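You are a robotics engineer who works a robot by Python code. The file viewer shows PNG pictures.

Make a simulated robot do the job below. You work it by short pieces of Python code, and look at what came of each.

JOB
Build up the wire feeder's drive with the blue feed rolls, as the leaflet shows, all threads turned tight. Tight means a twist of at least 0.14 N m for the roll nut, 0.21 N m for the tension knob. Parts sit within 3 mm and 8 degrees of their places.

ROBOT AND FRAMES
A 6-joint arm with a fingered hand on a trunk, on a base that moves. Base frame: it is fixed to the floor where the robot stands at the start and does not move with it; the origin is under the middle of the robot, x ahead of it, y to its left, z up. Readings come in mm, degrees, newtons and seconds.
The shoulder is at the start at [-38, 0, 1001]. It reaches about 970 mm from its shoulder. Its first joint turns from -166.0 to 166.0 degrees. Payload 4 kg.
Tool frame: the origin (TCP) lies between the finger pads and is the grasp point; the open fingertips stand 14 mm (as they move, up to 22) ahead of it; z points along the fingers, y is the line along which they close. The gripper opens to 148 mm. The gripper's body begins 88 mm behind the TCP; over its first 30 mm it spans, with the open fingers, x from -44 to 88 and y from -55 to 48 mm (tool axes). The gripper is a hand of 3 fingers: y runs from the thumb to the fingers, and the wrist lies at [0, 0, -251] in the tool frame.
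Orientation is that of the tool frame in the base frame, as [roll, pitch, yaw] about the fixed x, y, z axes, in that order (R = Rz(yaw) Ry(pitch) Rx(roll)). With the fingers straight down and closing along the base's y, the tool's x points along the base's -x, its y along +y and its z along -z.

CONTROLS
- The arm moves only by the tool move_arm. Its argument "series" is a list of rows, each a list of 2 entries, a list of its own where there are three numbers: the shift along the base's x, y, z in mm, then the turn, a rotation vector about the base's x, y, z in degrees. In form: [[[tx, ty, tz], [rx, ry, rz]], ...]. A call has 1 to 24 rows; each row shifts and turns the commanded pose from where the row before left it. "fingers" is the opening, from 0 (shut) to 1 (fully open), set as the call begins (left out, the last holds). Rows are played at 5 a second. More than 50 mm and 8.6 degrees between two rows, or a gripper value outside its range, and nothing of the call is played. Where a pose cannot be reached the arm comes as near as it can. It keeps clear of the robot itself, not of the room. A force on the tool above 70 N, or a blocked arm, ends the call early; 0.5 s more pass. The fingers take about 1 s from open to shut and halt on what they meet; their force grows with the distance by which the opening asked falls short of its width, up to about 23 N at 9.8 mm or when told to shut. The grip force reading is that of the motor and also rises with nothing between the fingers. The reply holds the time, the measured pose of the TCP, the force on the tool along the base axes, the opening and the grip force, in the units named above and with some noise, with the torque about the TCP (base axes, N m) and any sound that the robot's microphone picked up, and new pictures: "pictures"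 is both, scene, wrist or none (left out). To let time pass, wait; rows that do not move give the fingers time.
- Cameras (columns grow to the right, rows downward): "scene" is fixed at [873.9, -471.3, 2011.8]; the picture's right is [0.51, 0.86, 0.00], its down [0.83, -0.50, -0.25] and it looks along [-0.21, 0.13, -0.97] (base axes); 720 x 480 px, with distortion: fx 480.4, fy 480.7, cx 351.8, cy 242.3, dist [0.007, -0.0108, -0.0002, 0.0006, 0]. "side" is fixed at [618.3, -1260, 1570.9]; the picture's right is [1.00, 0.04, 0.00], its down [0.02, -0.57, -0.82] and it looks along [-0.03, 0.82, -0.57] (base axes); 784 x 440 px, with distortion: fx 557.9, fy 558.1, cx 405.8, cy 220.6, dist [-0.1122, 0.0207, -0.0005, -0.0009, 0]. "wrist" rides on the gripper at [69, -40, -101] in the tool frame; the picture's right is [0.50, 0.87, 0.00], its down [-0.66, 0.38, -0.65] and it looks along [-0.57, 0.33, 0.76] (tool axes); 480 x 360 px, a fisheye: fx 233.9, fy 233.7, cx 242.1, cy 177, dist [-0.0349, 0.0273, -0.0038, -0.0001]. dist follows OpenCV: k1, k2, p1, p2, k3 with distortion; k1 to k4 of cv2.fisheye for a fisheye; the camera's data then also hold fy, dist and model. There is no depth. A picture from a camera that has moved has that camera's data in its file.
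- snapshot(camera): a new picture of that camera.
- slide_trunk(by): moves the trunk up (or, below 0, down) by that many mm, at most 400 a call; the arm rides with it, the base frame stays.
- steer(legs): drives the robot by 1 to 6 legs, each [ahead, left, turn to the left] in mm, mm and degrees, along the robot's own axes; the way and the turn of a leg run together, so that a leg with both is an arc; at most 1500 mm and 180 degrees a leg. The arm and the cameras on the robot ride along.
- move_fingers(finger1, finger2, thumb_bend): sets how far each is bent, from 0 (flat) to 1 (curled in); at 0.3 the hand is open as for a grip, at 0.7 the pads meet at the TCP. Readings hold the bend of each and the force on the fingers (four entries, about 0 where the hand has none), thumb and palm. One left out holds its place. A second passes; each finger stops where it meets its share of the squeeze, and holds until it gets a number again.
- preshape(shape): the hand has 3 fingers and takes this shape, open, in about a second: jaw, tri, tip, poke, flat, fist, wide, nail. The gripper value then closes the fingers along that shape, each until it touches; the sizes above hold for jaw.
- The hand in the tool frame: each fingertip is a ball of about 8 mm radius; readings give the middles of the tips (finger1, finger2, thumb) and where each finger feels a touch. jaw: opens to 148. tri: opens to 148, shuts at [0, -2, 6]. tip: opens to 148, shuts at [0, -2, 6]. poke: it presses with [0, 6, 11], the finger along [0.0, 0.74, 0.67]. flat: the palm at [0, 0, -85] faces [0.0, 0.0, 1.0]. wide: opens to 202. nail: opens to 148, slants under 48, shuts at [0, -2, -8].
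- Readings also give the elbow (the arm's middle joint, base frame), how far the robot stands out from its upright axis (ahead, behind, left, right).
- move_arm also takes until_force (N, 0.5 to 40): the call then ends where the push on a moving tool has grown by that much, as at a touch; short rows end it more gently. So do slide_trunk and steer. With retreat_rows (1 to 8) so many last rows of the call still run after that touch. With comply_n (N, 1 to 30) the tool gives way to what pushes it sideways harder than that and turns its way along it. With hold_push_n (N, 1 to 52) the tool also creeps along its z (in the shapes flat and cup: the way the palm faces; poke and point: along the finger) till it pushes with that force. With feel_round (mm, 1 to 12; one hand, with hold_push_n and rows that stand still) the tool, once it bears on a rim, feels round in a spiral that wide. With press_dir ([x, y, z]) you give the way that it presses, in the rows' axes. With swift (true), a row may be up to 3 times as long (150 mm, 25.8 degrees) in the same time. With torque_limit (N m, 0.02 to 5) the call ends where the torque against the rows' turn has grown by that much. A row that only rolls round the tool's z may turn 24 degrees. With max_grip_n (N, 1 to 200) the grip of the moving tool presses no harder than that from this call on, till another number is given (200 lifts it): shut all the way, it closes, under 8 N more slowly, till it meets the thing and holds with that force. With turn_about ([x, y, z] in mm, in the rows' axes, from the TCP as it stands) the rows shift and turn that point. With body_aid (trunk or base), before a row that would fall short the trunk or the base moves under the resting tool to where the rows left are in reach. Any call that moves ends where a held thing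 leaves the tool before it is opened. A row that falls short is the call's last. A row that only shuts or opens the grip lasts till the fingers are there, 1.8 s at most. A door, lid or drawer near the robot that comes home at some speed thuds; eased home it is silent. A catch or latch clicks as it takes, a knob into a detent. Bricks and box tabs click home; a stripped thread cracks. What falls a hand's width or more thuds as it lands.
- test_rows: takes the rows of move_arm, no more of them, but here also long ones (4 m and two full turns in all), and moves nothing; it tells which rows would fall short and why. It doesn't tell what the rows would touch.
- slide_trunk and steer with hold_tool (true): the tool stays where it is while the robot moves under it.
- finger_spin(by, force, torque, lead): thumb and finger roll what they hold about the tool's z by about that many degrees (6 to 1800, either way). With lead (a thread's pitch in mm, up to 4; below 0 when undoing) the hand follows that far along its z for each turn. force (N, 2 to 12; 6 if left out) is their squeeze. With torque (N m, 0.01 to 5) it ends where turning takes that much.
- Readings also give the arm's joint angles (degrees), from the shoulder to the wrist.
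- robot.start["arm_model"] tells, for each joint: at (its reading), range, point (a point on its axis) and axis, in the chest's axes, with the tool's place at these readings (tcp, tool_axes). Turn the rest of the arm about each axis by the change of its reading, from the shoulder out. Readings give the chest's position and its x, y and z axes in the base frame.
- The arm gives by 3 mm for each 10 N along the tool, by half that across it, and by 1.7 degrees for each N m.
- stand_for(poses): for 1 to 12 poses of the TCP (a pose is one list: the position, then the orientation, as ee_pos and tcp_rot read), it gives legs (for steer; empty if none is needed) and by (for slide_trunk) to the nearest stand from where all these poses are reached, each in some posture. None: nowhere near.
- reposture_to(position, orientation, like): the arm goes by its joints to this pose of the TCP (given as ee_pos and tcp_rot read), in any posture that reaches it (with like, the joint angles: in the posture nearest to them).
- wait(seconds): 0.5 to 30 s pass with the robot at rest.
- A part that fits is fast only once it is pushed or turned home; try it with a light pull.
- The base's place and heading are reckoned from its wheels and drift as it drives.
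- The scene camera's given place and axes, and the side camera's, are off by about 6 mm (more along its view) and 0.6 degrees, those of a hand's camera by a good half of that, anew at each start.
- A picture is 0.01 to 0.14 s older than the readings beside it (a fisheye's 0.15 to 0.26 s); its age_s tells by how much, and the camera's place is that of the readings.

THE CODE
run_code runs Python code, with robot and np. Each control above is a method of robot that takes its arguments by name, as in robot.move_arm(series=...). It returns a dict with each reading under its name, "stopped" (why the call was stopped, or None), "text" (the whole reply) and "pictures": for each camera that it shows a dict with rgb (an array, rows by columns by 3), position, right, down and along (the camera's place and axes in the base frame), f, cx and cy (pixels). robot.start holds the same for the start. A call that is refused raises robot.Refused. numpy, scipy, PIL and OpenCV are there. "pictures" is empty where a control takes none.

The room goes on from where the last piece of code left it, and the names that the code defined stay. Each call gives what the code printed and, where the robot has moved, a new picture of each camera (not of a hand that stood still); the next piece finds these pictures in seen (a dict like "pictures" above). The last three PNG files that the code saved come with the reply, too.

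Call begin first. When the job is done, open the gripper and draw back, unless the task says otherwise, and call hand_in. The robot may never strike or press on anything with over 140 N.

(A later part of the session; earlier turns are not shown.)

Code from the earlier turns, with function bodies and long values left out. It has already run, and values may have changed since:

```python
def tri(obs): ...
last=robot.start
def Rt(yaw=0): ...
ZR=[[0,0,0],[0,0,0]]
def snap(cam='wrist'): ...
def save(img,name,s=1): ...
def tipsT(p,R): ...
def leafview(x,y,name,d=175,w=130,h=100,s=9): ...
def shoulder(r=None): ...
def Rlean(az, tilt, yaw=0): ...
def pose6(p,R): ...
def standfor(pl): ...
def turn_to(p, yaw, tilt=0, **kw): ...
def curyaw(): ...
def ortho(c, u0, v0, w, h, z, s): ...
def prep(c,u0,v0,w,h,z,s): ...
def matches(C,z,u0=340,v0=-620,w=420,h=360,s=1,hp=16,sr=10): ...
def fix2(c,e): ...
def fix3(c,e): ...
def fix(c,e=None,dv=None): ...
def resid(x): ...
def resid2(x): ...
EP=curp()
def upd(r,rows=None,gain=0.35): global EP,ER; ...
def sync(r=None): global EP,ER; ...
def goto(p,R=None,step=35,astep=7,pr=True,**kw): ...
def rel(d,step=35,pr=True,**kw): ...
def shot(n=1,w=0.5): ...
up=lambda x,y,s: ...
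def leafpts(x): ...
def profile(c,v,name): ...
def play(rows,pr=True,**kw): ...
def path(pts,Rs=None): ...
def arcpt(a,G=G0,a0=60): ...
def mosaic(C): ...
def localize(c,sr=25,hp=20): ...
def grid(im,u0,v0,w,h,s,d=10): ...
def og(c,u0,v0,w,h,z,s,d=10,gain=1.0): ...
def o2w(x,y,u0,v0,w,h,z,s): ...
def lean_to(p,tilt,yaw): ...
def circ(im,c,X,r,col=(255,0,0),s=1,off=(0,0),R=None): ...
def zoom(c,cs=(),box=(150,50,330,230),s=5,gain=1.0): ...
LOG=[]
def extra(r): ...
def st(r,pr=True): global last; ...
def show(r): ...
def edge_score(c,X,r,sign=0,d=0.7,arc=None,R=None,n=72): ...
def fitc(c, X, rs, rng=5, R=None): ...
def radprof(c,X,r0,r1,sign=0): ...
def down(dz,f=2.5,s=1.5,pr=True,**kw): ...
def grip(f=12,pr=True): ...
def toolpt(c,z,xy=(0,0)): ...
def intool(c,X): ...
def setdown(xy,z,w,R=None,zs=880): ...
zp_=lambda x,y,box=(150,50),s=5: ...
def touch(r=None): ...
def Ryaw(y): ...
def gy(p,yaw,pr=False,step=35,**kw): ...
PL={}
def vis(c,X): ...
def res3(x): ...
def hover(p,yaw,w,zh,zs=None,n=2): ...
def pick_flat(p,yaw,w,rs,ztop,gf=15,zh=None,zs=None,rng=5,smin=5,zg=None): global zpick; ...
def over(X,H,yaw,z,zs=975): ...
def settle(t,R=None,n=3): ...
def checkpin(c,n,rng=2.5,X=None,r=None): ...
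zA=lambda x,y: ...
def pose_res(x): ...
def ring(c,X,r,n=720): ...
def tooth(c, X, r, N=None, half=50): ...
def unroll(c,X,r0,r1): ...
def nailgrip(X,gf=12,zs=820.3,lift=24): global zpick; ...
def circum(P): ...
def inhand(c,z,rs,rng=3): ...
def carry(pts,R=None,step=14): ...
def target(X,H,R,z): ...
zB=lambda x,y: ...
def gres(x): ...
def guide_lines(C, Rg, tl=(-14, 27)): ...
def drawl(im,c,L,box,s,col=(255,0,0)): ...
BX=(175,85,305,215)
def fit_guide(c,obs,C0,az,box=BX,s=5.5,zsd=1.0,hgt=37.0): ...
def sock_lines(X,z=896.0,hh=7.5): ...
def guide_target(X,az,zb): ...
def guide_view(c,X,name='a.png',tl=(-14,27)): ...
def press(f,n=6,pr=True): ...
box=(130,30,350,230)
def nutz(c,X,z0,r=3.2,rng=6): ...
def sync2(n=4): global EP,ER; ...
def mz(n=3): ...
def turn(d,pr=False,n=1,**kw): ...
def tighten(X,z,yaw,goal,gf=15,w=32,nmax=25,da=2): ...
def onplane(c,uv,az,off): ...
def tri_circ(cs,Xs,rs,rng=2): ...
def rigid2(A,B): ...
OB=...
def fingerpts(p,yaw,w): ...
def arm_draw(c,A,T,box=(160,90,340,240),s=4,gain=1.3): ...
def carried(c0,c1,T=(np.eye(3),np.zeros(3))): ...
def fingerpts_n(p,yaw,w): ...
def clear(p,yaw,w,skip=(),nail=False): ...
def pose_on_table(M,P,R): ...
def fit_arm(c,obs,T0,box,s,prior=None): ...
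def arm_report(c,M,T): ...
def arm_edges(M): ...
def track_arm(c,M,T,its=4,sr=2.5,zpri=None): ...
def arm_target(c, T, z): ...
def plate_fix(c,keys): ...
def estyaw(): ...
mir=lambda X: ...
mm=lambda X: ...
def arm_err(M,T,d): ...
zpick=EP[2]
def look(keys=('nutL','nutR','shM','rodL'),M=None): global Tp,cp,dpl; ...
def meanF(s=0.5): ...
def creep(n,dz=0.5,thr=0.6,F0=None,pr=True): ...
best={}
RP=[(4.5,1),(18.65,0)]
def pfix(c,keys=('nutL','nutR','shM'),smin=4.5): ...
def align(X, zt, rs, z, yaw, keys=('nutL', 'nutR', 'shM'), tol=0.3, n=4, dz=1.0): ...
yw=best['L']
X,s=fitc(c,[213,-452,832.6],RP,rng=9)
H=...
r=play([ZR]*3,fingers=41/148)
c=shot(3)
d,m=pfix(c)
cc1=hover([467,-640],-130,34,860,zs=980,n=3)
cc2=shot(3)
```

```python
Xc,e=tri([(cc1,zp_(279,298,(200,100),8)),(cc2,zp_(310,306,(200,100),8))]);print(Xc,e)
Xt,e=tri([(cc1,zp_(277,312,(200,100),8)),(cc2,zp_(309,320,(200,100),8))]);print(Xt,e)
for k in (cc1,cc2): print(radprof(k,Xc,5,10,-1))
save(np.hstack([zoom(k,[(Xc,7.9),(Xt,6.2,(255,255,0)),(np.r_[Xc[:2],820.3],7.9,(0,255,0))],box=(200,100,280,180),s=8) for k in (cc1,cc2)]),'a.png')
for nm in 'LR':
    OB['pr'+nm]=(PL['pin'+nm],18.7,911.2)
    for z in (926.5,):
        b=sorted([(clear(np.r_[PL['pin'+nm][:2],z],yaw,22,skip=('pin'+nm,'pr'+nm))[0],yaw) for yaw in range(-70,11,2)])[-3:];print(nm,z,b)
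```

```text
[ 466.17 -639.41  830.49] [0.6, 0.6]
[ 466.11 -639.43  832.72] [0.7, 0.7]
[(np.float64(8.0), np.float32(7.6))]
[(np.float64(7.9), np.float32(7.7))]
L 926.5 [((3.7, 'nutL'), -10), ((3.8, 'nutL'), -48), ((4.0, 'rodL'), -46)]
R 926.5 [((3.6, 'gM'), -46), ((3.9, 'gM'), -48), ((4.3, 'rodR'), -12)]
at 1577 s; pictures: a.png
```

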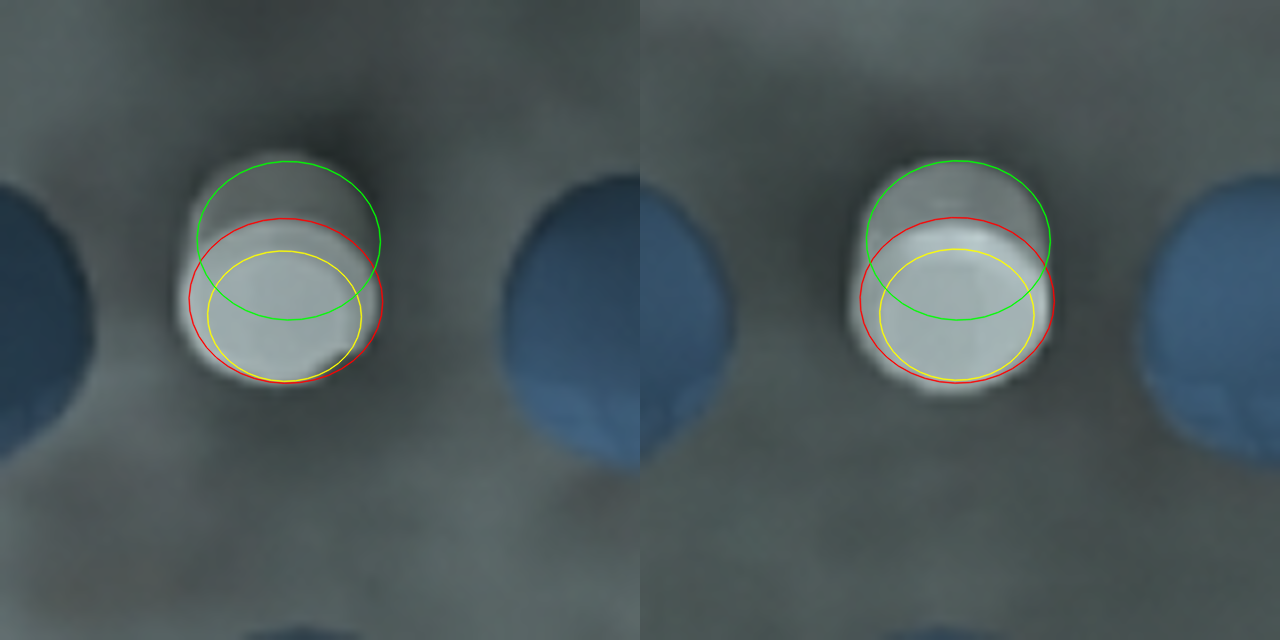

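```python
RC=[(8.0,-1)]
yw=-12
H=pick_flat([466.2,-639.4],yw,28,RC,831.2,gf=7.5,zh=853,rng=3,smin=4)
if H is not None and np.linalg.norm(H[:2])<2.5:
    t=target(PL['pinR'],H,Rt(yw),956)
    ok=carry([[EP[0],EP[1],975],[t[0],t[1],975],t],Rt(yw),step=18)
    c=shot(3);print(touch(),last['finger forces'])
    H,Xh=inhand(c,zpick-831.2,RC)
    d,m=pfix(c);print(d,fitc(c,PL['pinR'],[(3.0,0)],rng=1.6),fitc(c,np.r_[PL['pinR'][:2],911.2],[(13.5,0)],rng=1.6))
    save(zoom(c,[(Xh,8),(PL['pinR']+np.r_[d,0],3.7,(0,255,0))],box=BX,s=7),'b.png')
```

```text
found [ 466.91 -638.35  831.2 ] 9.52
t1582 P [ 468.  -639.1  835.7] E [ 467.1 -638.2  835.7] F [0.1 0.6 0.4] M [-0.02 -0.01 -0.01] w 25.9 ff [0.0, 0.3, 0.0, 0.0, 0.2, 0.0] ["stopped in row 6: the force on the tool changed by as much as was asked; the commanded pose now lies on the row's line, as far along as the tool got"]
grip w 11.1 g 7.8 ff [6.4, 7.2, 0.0, 0.0, 6.7, 0.0] tips [[12.3, 7.2, 4.5], [-13.2, 5.7, 6.3], [-0.4, -10.8, 6.1]] F [-0.1  0.1  0.3]
zpick 836.7 in hand [-2.4   3.13  5.46] 7.42 [6.5, 7.4, 0.0, 0.0, 6.1, 0.0] [[12.1, 7.5, 5.8], [-13.2, 5.7, 6.3], [-0.4, -10.8, 6.1]] ['touch: [[5.8, 5.6, 6.4], [-8.0, 4.7, 6.0], [-1.4, -5.8, 6.1]]']
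at 1587 s; pictures: scene, wrist, side, a.png
```

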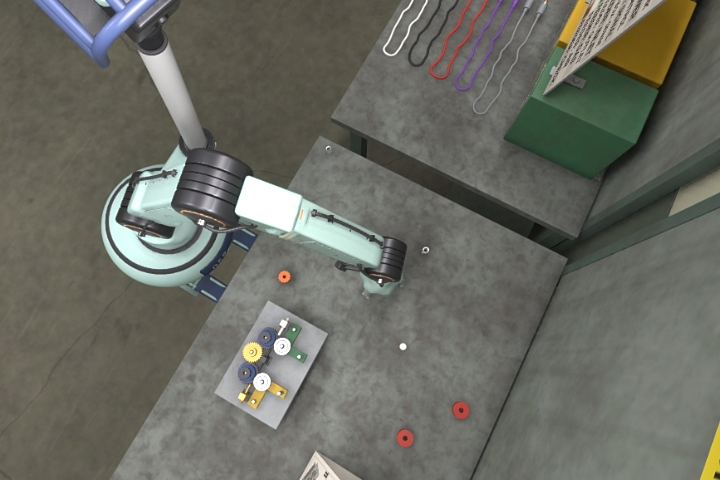

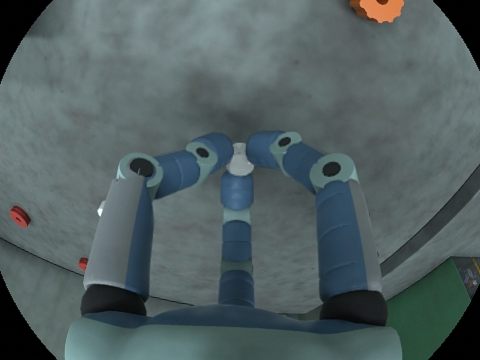

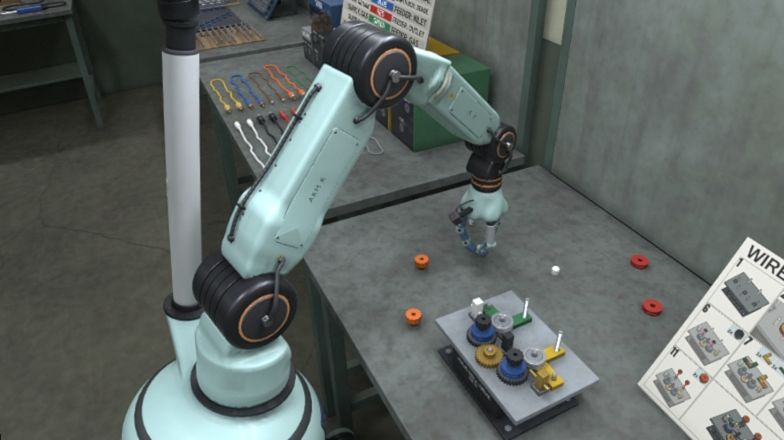

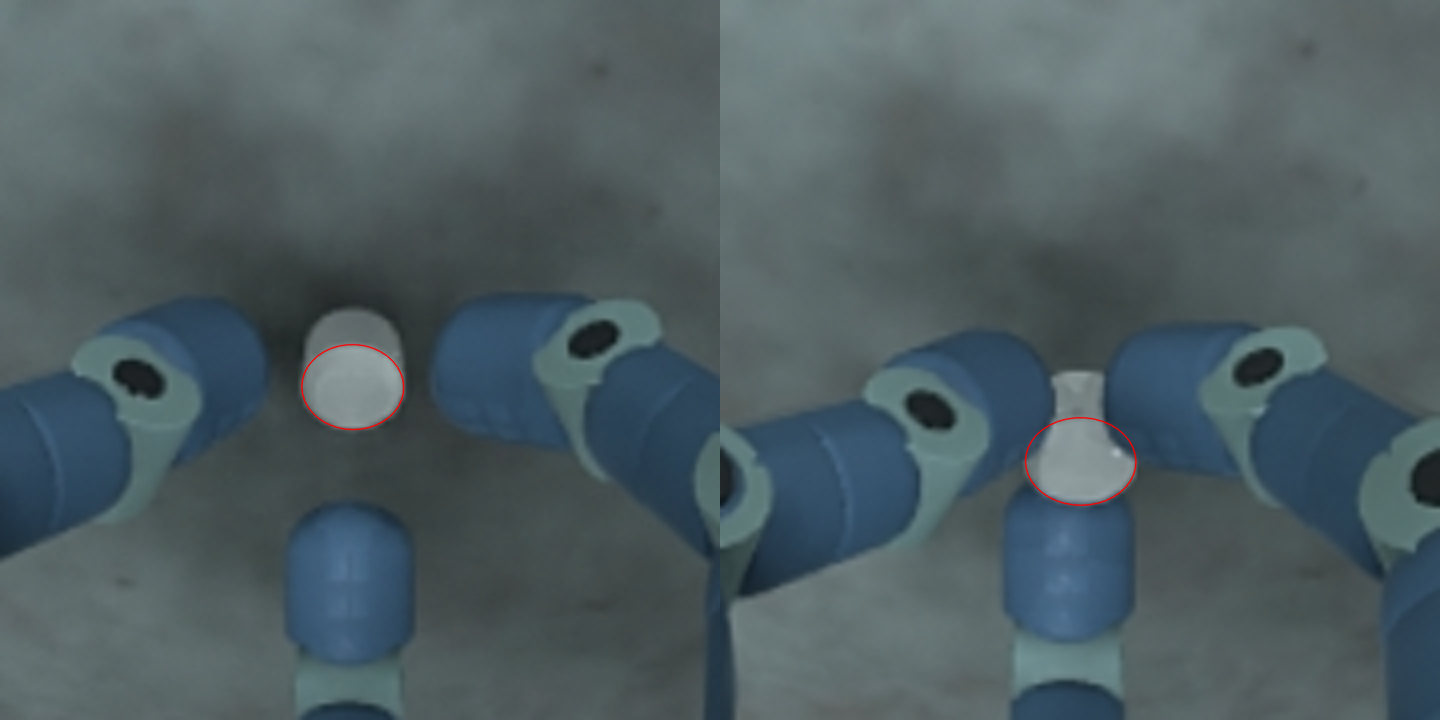

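```python
c=shot(4);print(last['fingertips'],touch(),circum(last['fingertips']))
bc=(210,130,270,190)
ims=[]
for zt in (5.4,3.8):
    Xh,s=fitc(c,toolpt(c,zt,(-1.5,2.5)),RC,rng=3);print(zt,intool(c,Xh),s)
    ims.append(zoom(c,[(Xh,8),(Xh+[0,0,2],6.2,(255,255,0)),(Xh-[0,0,10.9],8,(0,255,0))],box=bc,s=11,gain=1.3))
save(np.hstack(ims),'a.png')
```

```text
[[12.1, 7.5, 5.8], [-13.2, 8.4, 5.8], [-0.4, -10.8, 6.1]] ['touch: [[6.4, 5.5, 6.1], [-9.0, 5.9, 6.9], [-0.7, -5.6, 5.9]]'] (array([-0.73,  2.85]), np.float64(13.649642009698308))
5.4 [-2.25  3.22  5.4 ] 6.72
3.8 [-0.93  2.55  3.8 ] 6.47
at 1588 s; pictures: scene, wrist, side, a.png
```

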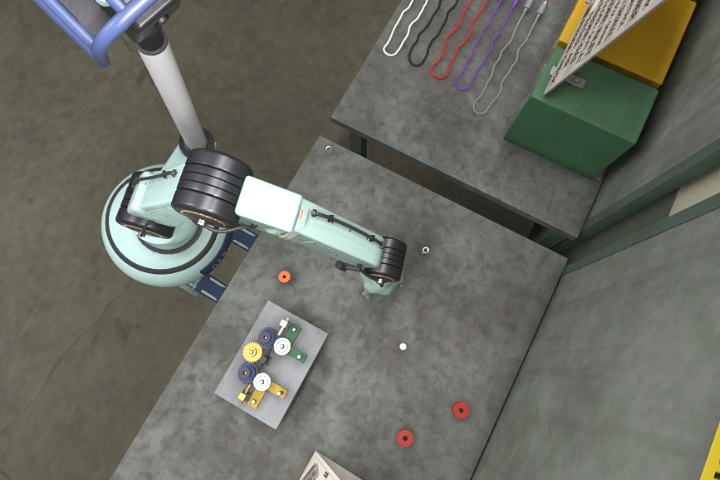

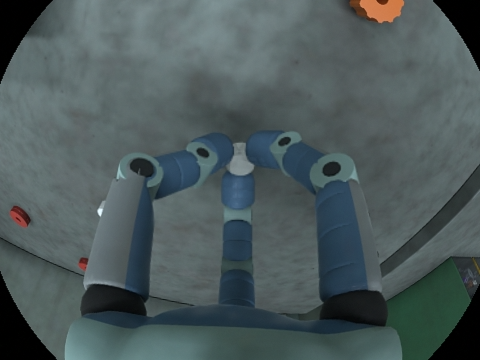

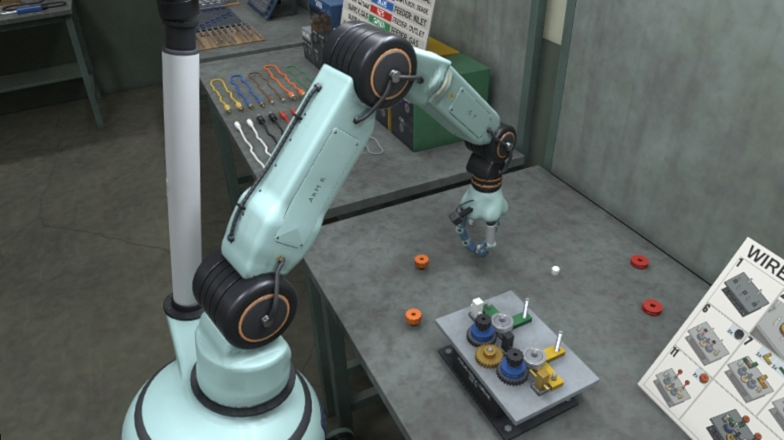

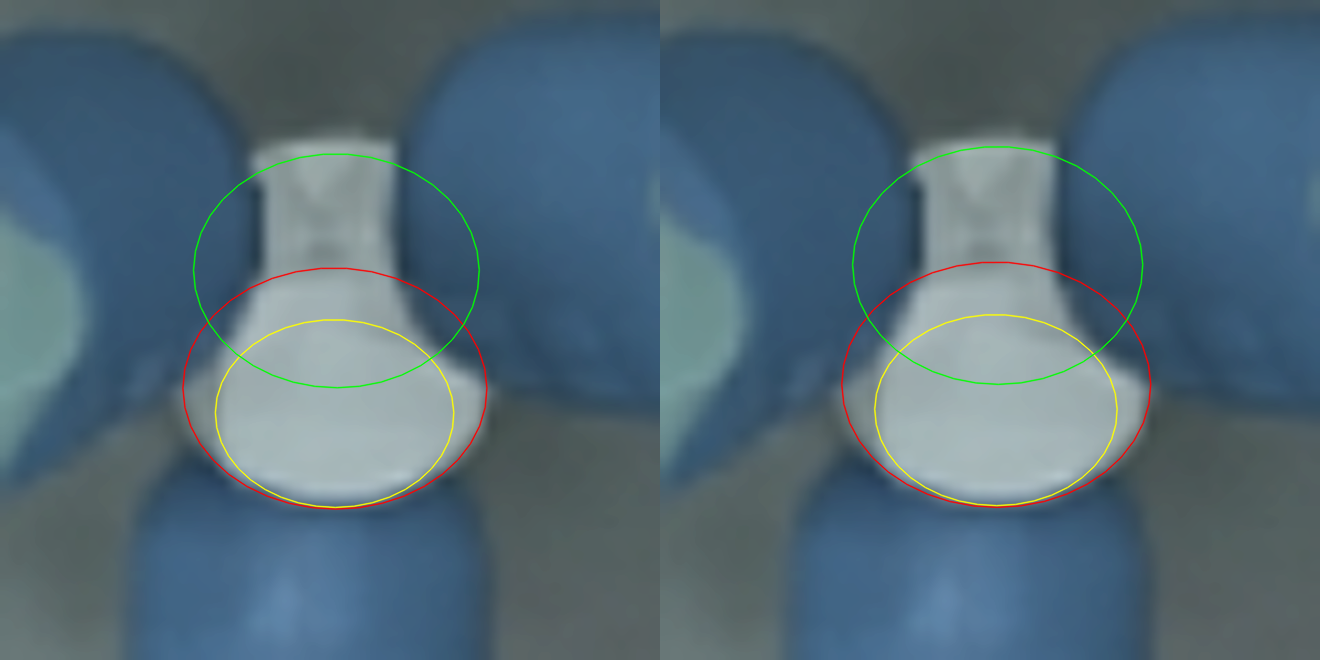

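```python
H=np.array([-1.0,2.6,4.0])
t=target(PL['pinR'],H,Rt(yw),956)
ok=carry([[EP[0],EP[1],975],[t[0],t[1],975],t],Rt(yw),step=18)
c=shot(3);print(touch(),last['finger forces'])
H,Xh=inhand(c,4.0,RC)
d,m=pfix(c);print(d,fitc(c,PL['pinR'],[(3.0,0)],rng=1.6),fitc(c,np.r_[PL['pinR'][:2],911.2],[(13.5,0)],rng=1.6))
save(zoom(c,[(Xh,8),(PL['pinR']+np.r_[d,0],3.7,(0,255,0))],box=BX,s=7),'b.png')
c,e=align(PL['pinR'],4.0,RC,938.5,yw,tol=0.4)
goto([EP[0],EP[1],938],pr=False)
z,F0=creep(16,dz=0.7,thr=1.5);print(EP,touch())
c=shot(2);save(zoom(c,[(PL['pinR'],3.7,(0,255,0))],box=BX,s=7),'a.png')
```

```text
['touch: [[6.9, 5.4, 6.1], [-7.8, 5.0, 5.3], [-0.9, -6.3, 6.3]]'] [6.8, 8.1, 0.0, 0.1, 5.6, 0.1]
in hand [-0.88  2.72  4.01] score 7.4 tips centre [-0.93  2.71] 13.52493361231759
[0.33 0.17] (array([ 347.94, -963.89,  920.34]), np.float32(4.16)) (array([ 348.96, -966.4 ,  911.2 ]), np.float32(4.1))
0 z 940.3 d [0.   0.25] 3 hand [-0.99  2.57  4.  ] 7.7 err [-0.25  0.35]
1 z 939.4 d [0.   0.72] 3 hand [-0.99  2.57  4.  ] 7.7 err [-0.16  0.42]
2 z 938.8 d [0.47 0.17] 3 hand [-0.99  2.57  4.  ] 7.6 err [ 0.55 -0.4 ]
3 z 939.0 d [0.8 0. ] 3 hand [-0.99  2.57  4.  ] 7.6 err [ 0.61 -0.27]
  >> ['heard: snap']
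contact after 11.2 [[0.5, 0.4, -0.2], [0.2, -0.1, -0.1], [-0.1, -0.1, 0.4], [-0.0, 0.6, 0.6], [-0.3, 0.4, 0.9], [0.3, 0.3, 0.4], [0.5, -0.1, 0.2], [0.1, 0.4, 0.1], [-0.2, 0.1, -0.1], [-0.0, 0.1, -0.4], [0.6, 0.2, 0.3], [0.4, 0.2, 0.4], [-0.4, 0.2, -0.0], [-0.0, 0.0, -0.0], [0.1, -0.3, 1.2], [0.0, 0.2, 2.9]] [-0.34 -0.09  3.61]
[ 347.62 -968.31  926.46] ['touch: [[6.1, 6.3, 6.2], [-8.0, 5.1, 6.3], [-1.1, -5.6, 5.7]]']
at 1617 s; pictures: scene, wrist, side, b.png, a.png
```

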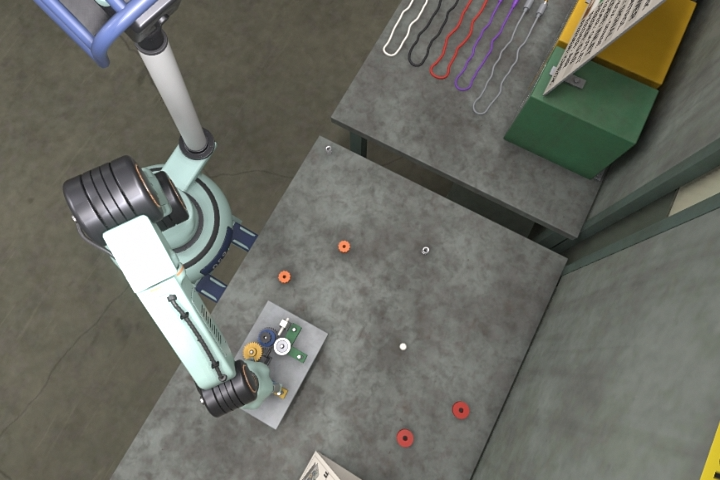

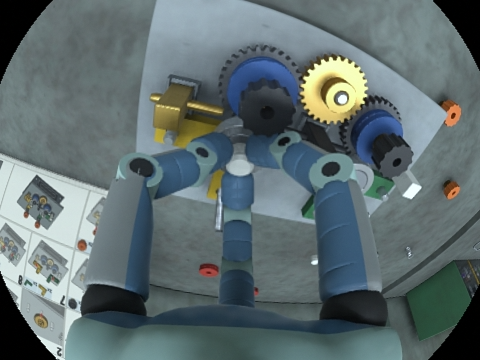

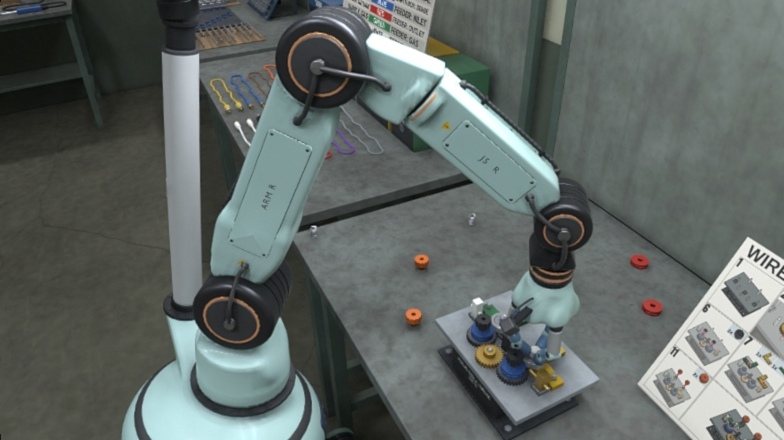

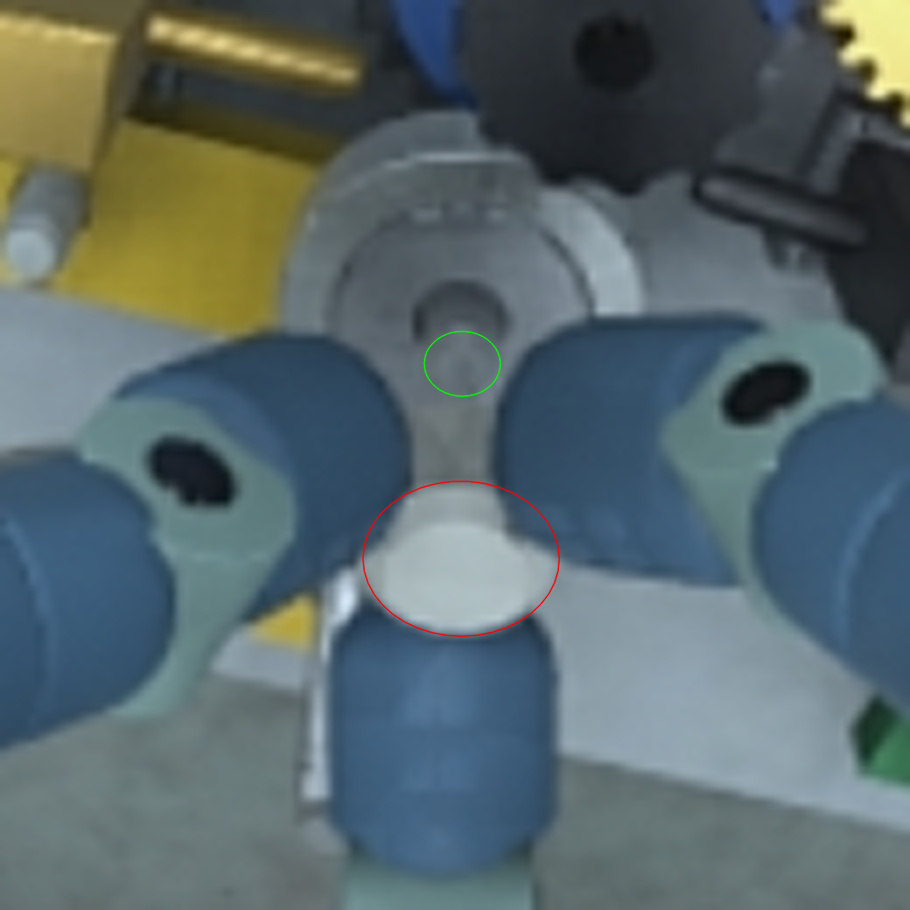

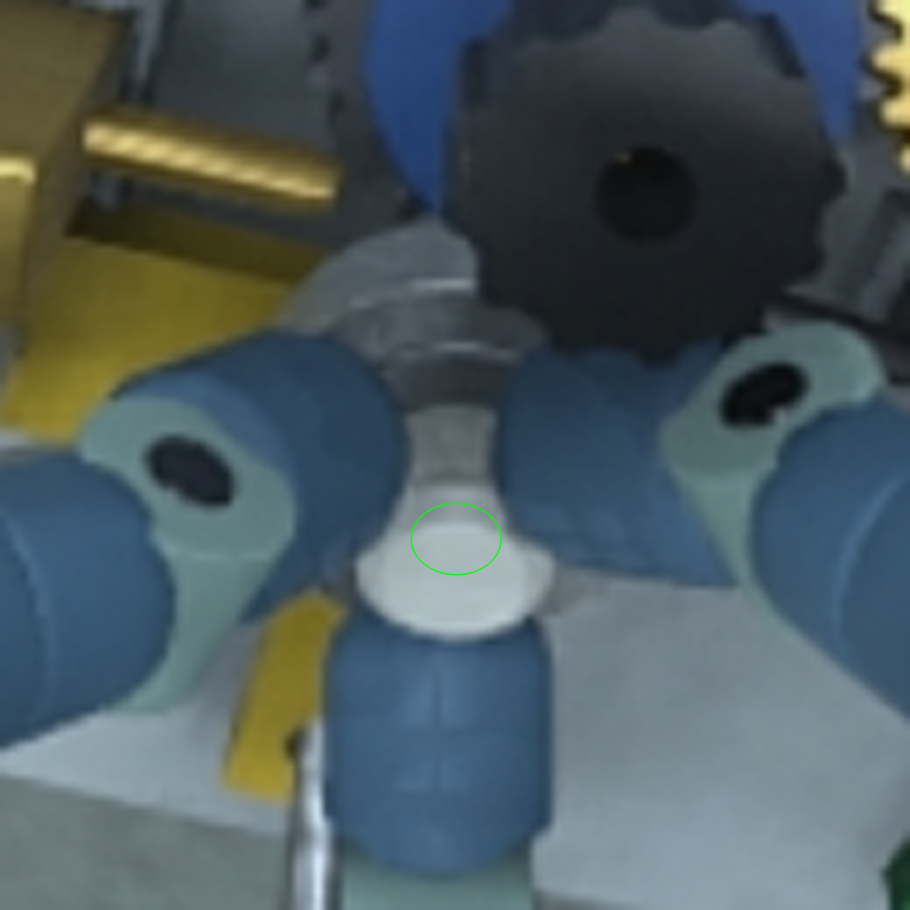

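```python
def press_pull():
    out=[]
    for dz in (-0.7,-0.7,0.7,0.7,0.7,0.7,0.7,0.7,-0.7,-0.7,-0.5):
        play([[[0,0,dz],[0,0,0]]],pr=False);F=meanF()-F0;out.append((dz,float(F[2].round(1))))
    print(out)
press_pull()
play([ZR]*3,fingers=23/148)
rel([0,0,8],step=2,pr=False,until_force=3)
rel([0,0,22],step=8,pr=False)
c=shot(3);d,m=pfix(c)
for z in (922,923,924): print(z,fitc(c,np.r_[PL['pinR'][:2]+d,z],RC,rng=2.4),PL['pinR'][:2]+d)
save(zoom(c,[(np.r_[PL['pinR'][:2]+d,923.2],8),(np.r_[PL['pinR'][:2]+d,911.2],8,(0,255,0))],box=BX,s=6),'b.png')
yw=-47
c=hover([592,-745],yw,28,858,zs=975,n=3)
X,s=fitc(c,[592,-745,832.3],RC,rng=8);print(X,s)
save(zoom(c,[(X,8)],box=BX,s=5),'a.png')
```

```text
[(-0.7, 4.8), (-0.7, 6.8), (0.7, 3.8), (0.7, 4.4), (0.7, 1.1), (0.7, 0.3), (0.7, -1.4), (0.7, -0.8), (-0.7, -1.4), (-0.7, -0.3), (-0.5, 2.0)]
t1629 P [ 348.  -967.1  928. ] E [ 348.2 -967.5  927.7] F [-0.2  0.2  0.7] M [ 0.02 -0.   -0.01] w 23.2 ff [0.1, 0.0, 0.1, 0.0, 0.0, 0.0] 
922 (array([ 350.23, -965.52,  922.  ]), np.float32(8.69)) [ 348.88 -966.15]
923 (array([ 349.6 , -965.68,  923.  ]), np.float32(8.74)) [ 348.88 -966.15]
924 (array([ 348.96, -965.9 ,  924.  ]), np.float32(8.78)) [ 348.88 -966.15]
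[ 589.35 -743.32  832.3 ] 10.03
at 1637 s; pictures: scene, wrist, side, b.png, a.png
```

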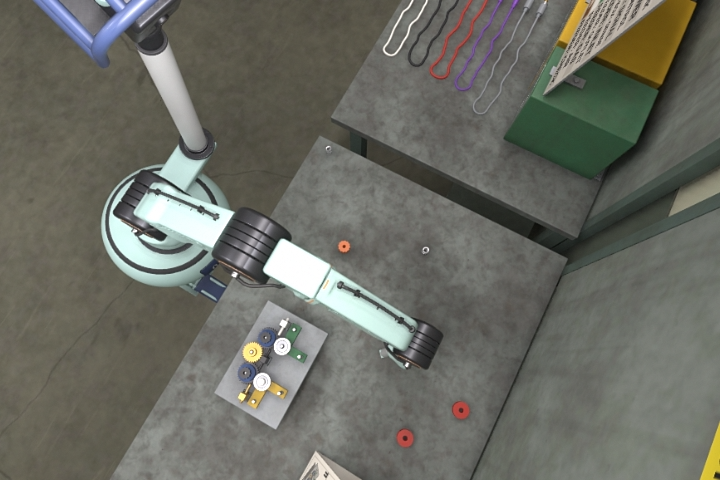

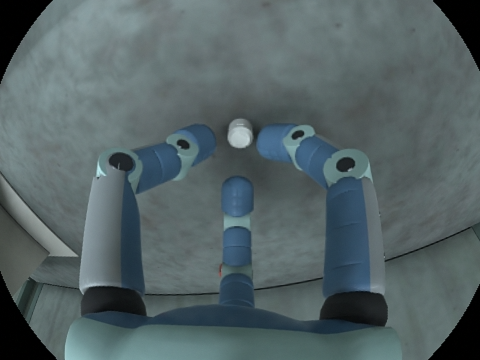

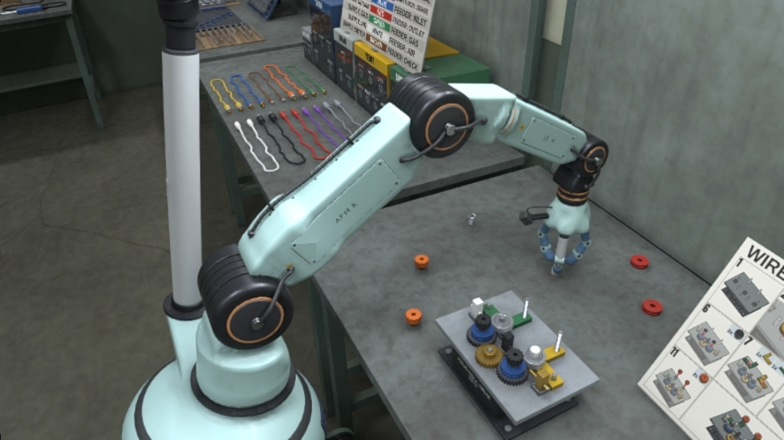

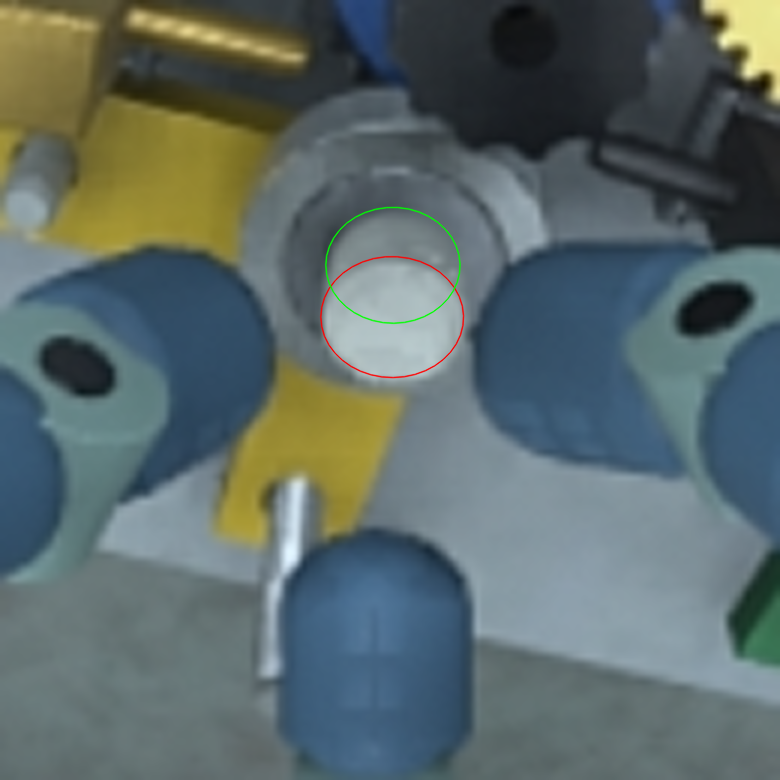

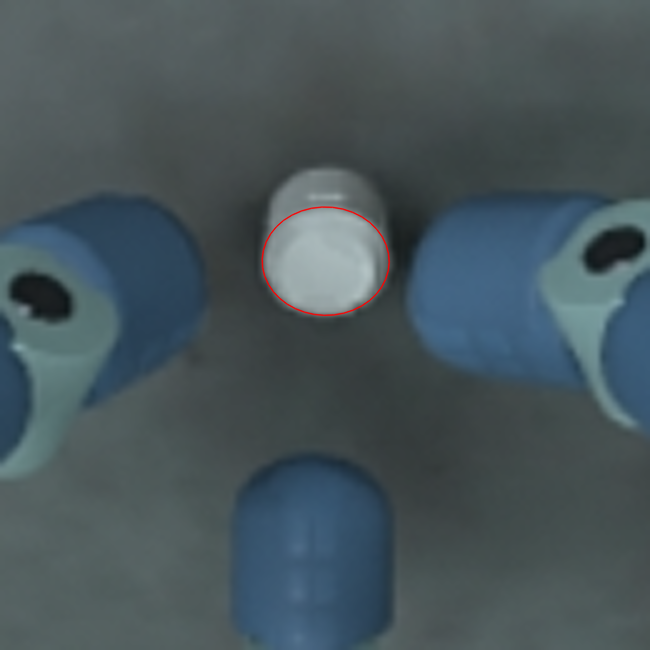

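```python
H=pick_flat(X,yw,28,RC,832.3,gf=7.5,zh=853,rng=3,smin=4)
print(circum(last['fingertips']))
if H is not None and np.linalg.norm(H[:2])<4 and min(last['finger forces'][0],last['finger forces'][1],last['finger forces'][4])>3:
    zt=zpick-832.3
    t=target(PL['pinL'],H,Rt(yw),962)
    ok=carry([[EP[0],EP[1],975],[t[0],t[1],975],t],Rt(yw),step=18)
    c=shot(4);print(touch(),last['finger forces'])
    H,Xh=inhand(c,zt,RC)
    d,m=pfix(c);print(d,PL['pinL'][:2]+d,fitc(c,PL['pinL'],[(3.0,0)],rng=1.6),fitc(c,np.r_[PL['pinL'][:2],911.2],[(13.5,0),(18.65,0)],rng=1.6))
    save(zoom(c,[(Xh,8),(PL['pinL']+np.r_[d,0],3.7,(0,255,0))],box=BX,s=7,gain=1.3),'b.png')
```

```text
found [ 589.82 -744.2   832.3 ] 10.24
t1642 P [ 589.6 -743.5  834.6] E [ 590.  -744.4  834.6] F [-0.3 -0.9  0.2] M [-0.01  0.01 -0.01] w 28.0 ff [0.1, 0.1, 0.0, 0.1, 0.0, 0.0] ["stopped in row 6: the force on the tool changed by as much as was asked; the commanded pose now lies on the row's line, as far along as the tool got"]
grip w 12.0 g 8.1 ff [6.3, 6.4, 0.1, 0.1, 6.5, 0.0] tips [[11.7, 6.9, 5.2], [-12.4, 6.4, 6.3], [0.4, -12.0, 4.3]] F [-0.1 -0.2 -0.1]
zpick 835.6 in hand [-0.03  0.84  3.31] 7.19 [6.7, 6.7, 0.0, 0.0, 6.0, 0.0] [[11.7, 6.9, 5.2], [-12.4, 6.4, 6.3], [-0.7, -11.9, 6.4]] ['touch: [[7.2, 3.7, 6.6], [-7.0, 5.3, 5.9], [-0.7, -6.9, 6.9]]']
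(array([-0.24,  1.29]), np.float64(13.193164008355964))
['touch: [[6.5, 2.8, 5.9], [-7.1, 4.3, 5.8], [-0.2, -6.9, 6.1]]'] [6.1, 6.9, 0.0, 0.0, 6.3, 0.0]
in hand [-0.07  0.69  3.31] score 6.7 tips centre [-0.11  0.53] 13.526605664358776
[-0.08  0.8 ] [ 347.69 -879.2 ] (array([ 346.25, -878.87,  919.82]), np.float32(4.35)) (array([ 348.02, -879.45,  911.2 ]), np.float32(9.96))
at 1653 s; pictures: scene, wrist, side, a.png, b.png
```

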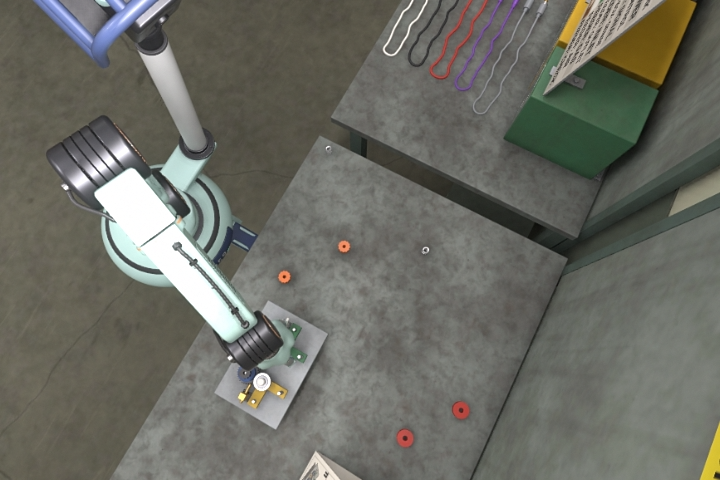

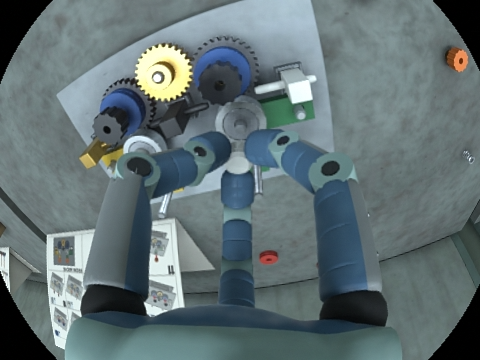

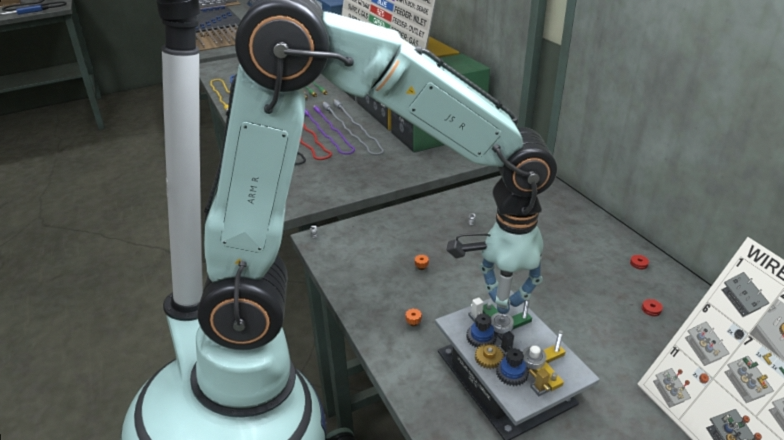

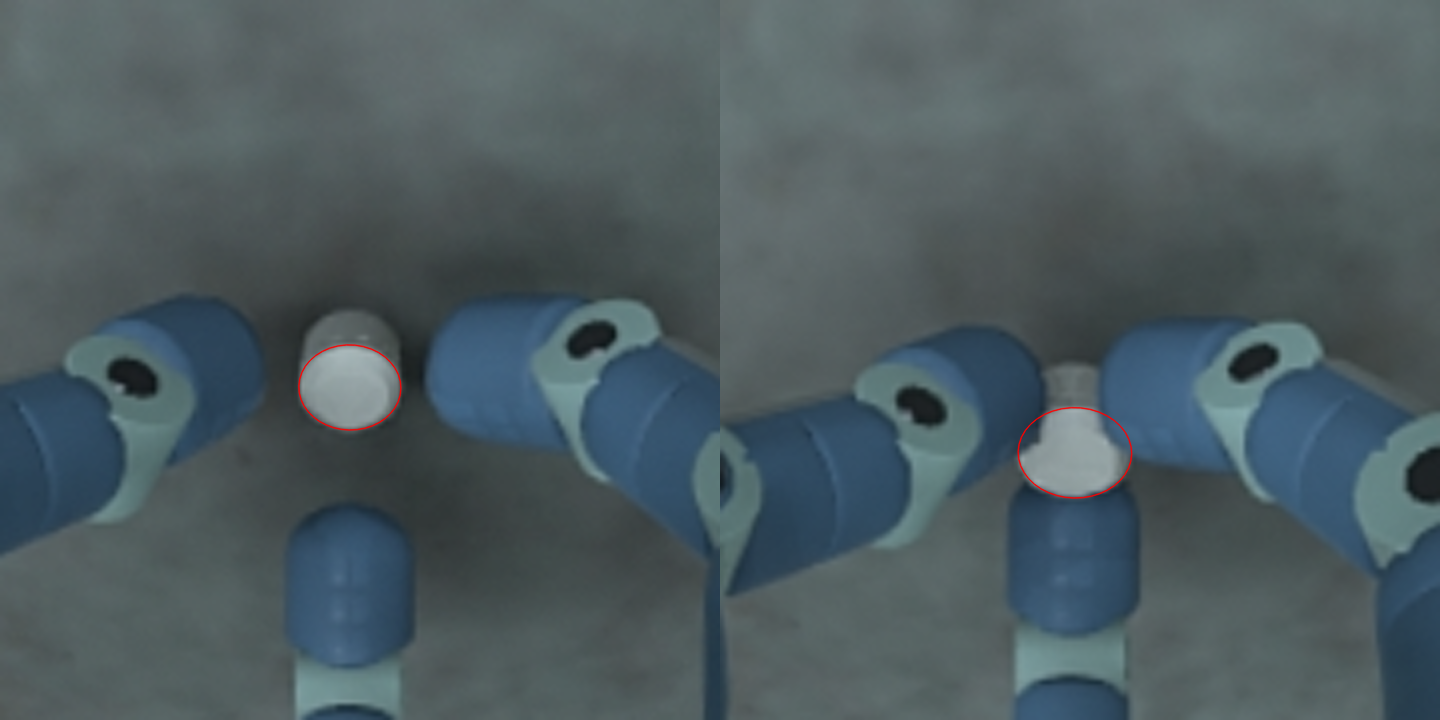

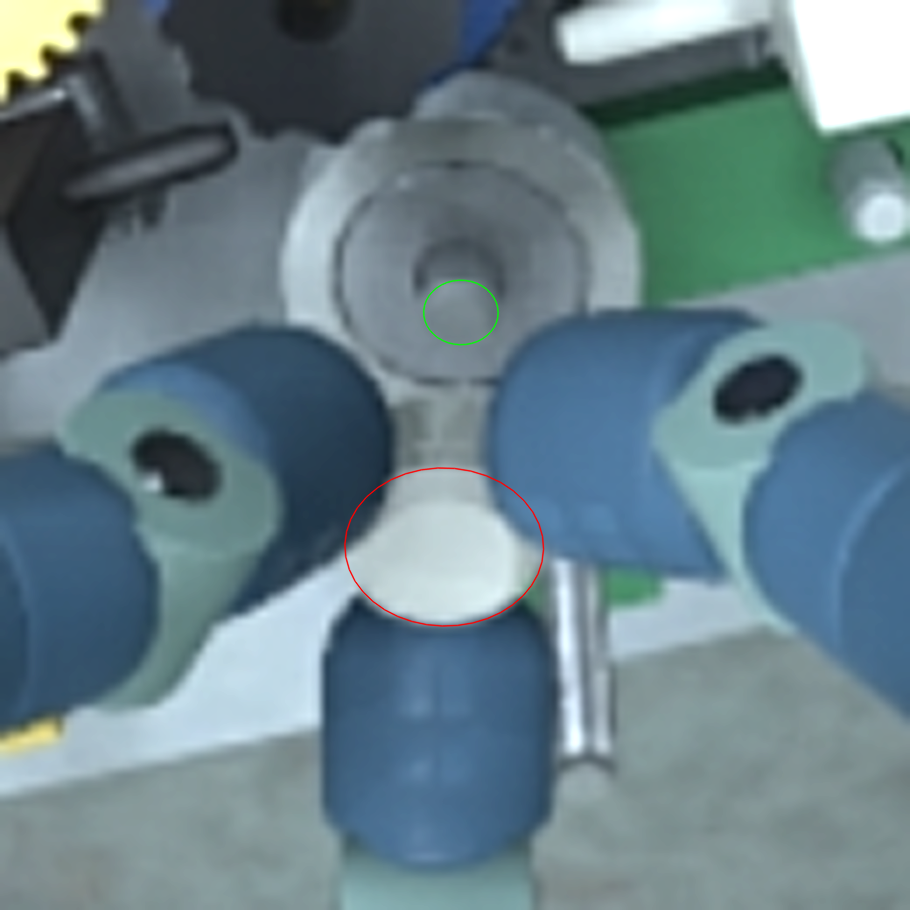

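```python
c,e=align(PL['pinL']+[0.15,-0.1,0],zt,RC,938,yw,tol=0.4)
goto([EP[0],EP[1],937.2],pr=False)
n0=len(LOG)
z,F0=creep(18,dz=0.7,thr=2.0);print(EP,touch(),[l for t_ in LOG[n0:] for l in t_.split('\n') if 'heard' in l])
c=shot(2);save(zoom(c,[(PL['pinL'],3.7,(0,255,0))],box=BX,s=7),'a.png')
```

```text
0 z 940.2 d [-0.08  0.8 ] 3 hand [-0.01  0.74  3.31] 7.3 err [-0.06  0.91]
1 z 939.0 d [0.08 1.05] 3 hand [-0.12  0.98  3.31] 7.4 err [-0.26  0.89]
2 z 938.2 d [-0.33  0.08] 3 hand [-0.18  0.93  3.31] 7.3 err [-0.61 -0.49]
3 z 938.4 d [0.71 0.34] 3 hand [-0.18  0.93  3.31] 7.4 err [ 0.37 -0.07]
  >> ['heard: snap']
contact after 11.2 [[0.2, 0.2, -0.6], [0.0, 0.3, -0.2], [0.2, -0.1, -0.2], [-0.1, 0.3, 0.0], [0.3, 0.5, -0.0], [0.2, 0.8, -0.5], [0.2, 0.3, -0.6], [0.0, 0.2, -0.5], [0.1, 0.1, -0.1], [0.1, 0.6, -0.3], [0.4, 1.0, -0.2], [0.8, 0.6, -0.3], [-0.1, 0.1, -0.6], [0.2, 0.1, 0.8], [0.0, -0.2, 1.3], [0.6, 0.2, 2.6]] [0.24 0.2  2.88]
[ 346.45 -880.45  926.39] ['touch: [[7.1, 3.5, 5.7], [-7.5, 4.0, 4.7], [0.3, -7.4, 5.2]]'] ['heard: snap']
at 1676 s; pictures: scene, wrist, side, a.png
```

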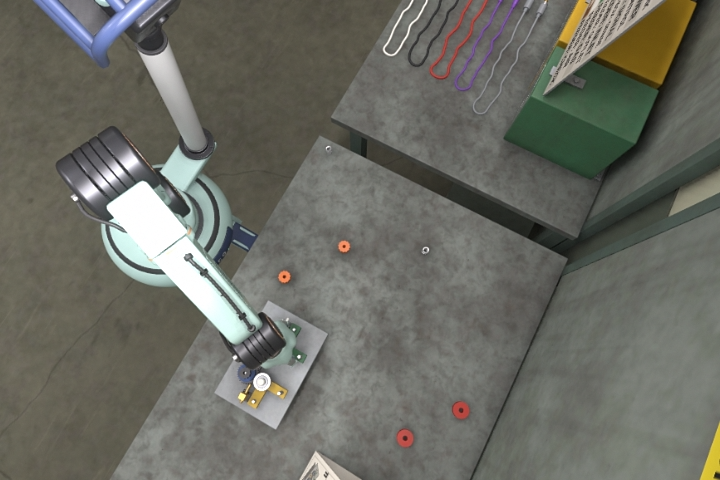

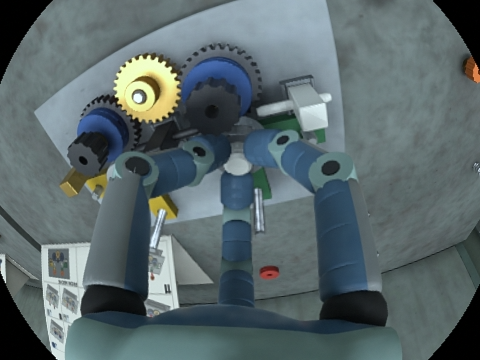

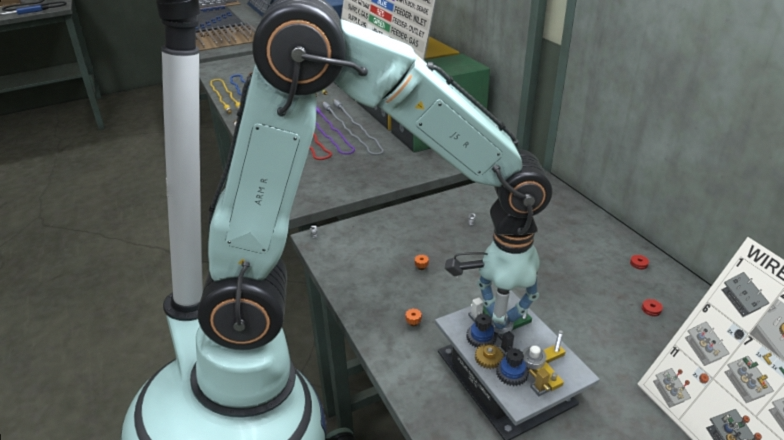

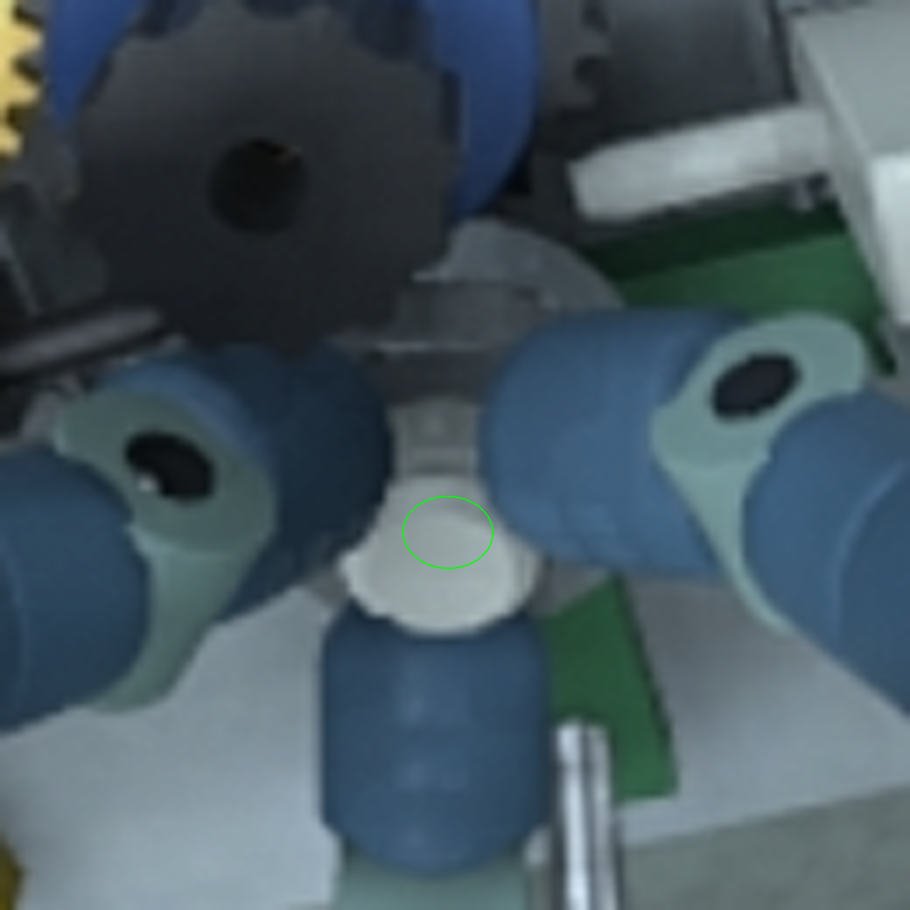

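```python
press_pull()
play([ZR]*3,fingers=23/148)
rel([0,0,8],step=2,pr=False,until_force=3)
rel([0,0,22],step=8,pr=False)
c=shot(3);d,m=pfix(c)
for z in (923,924): print(z,fitc(c,np.r_[PL['pinL'][:2]+d,z],RC,rng=2.4),PL['pinL'][:2]+d)
save(zoom(c,[(np.r_[PL['pinL'][:2]+d,923.5],8),(np.r_[PL['pinL'][:2]+d,911.5],8,(0,255,0))],box=BX,s=6),'b.png')
cs1=hover([531,-510],-150,34,872,zs=975,n=3)
gy([531,-510,872],-30);cs2=shot(3)
save(np.hstack([zoom(k,box=(200,90,280,170),s=8,gain=1.0) for k in (cs1,cs2)]),'a.png')
```

```text
[(-0.7, 4.5), (-0.7, 5.0), (0.7, 5.2), (0.7, 3.6), (0.7, 3.3), (0.7, 0.7), (0.7, -0.4), (0.7, -1.8), (-0.7, -1.1), (-0.7, 1.6), (-0.5, 1.0)]
t1687 P [ 348.1 -879.8  925.9] E [ 347.5 -879.8  926.4] F [ 0.  -0.   1.1] M [ 0.03 -0.01  0.01] w 22.4 ff [0.0, 0.2, 0.1, 0.0, 0.0, 0.0] 
923 (array([ 348.96, -880.  ,  923.  ]), np.float32(7.56)) [ 348.24 -879.37]
924 (array([ 348.41, -879.84,  924.  ]), np.float32(7.55)) [ 348.24 -879.37]
at 1700 s; pictures: scene, wrist, side, b.png, a.png
```

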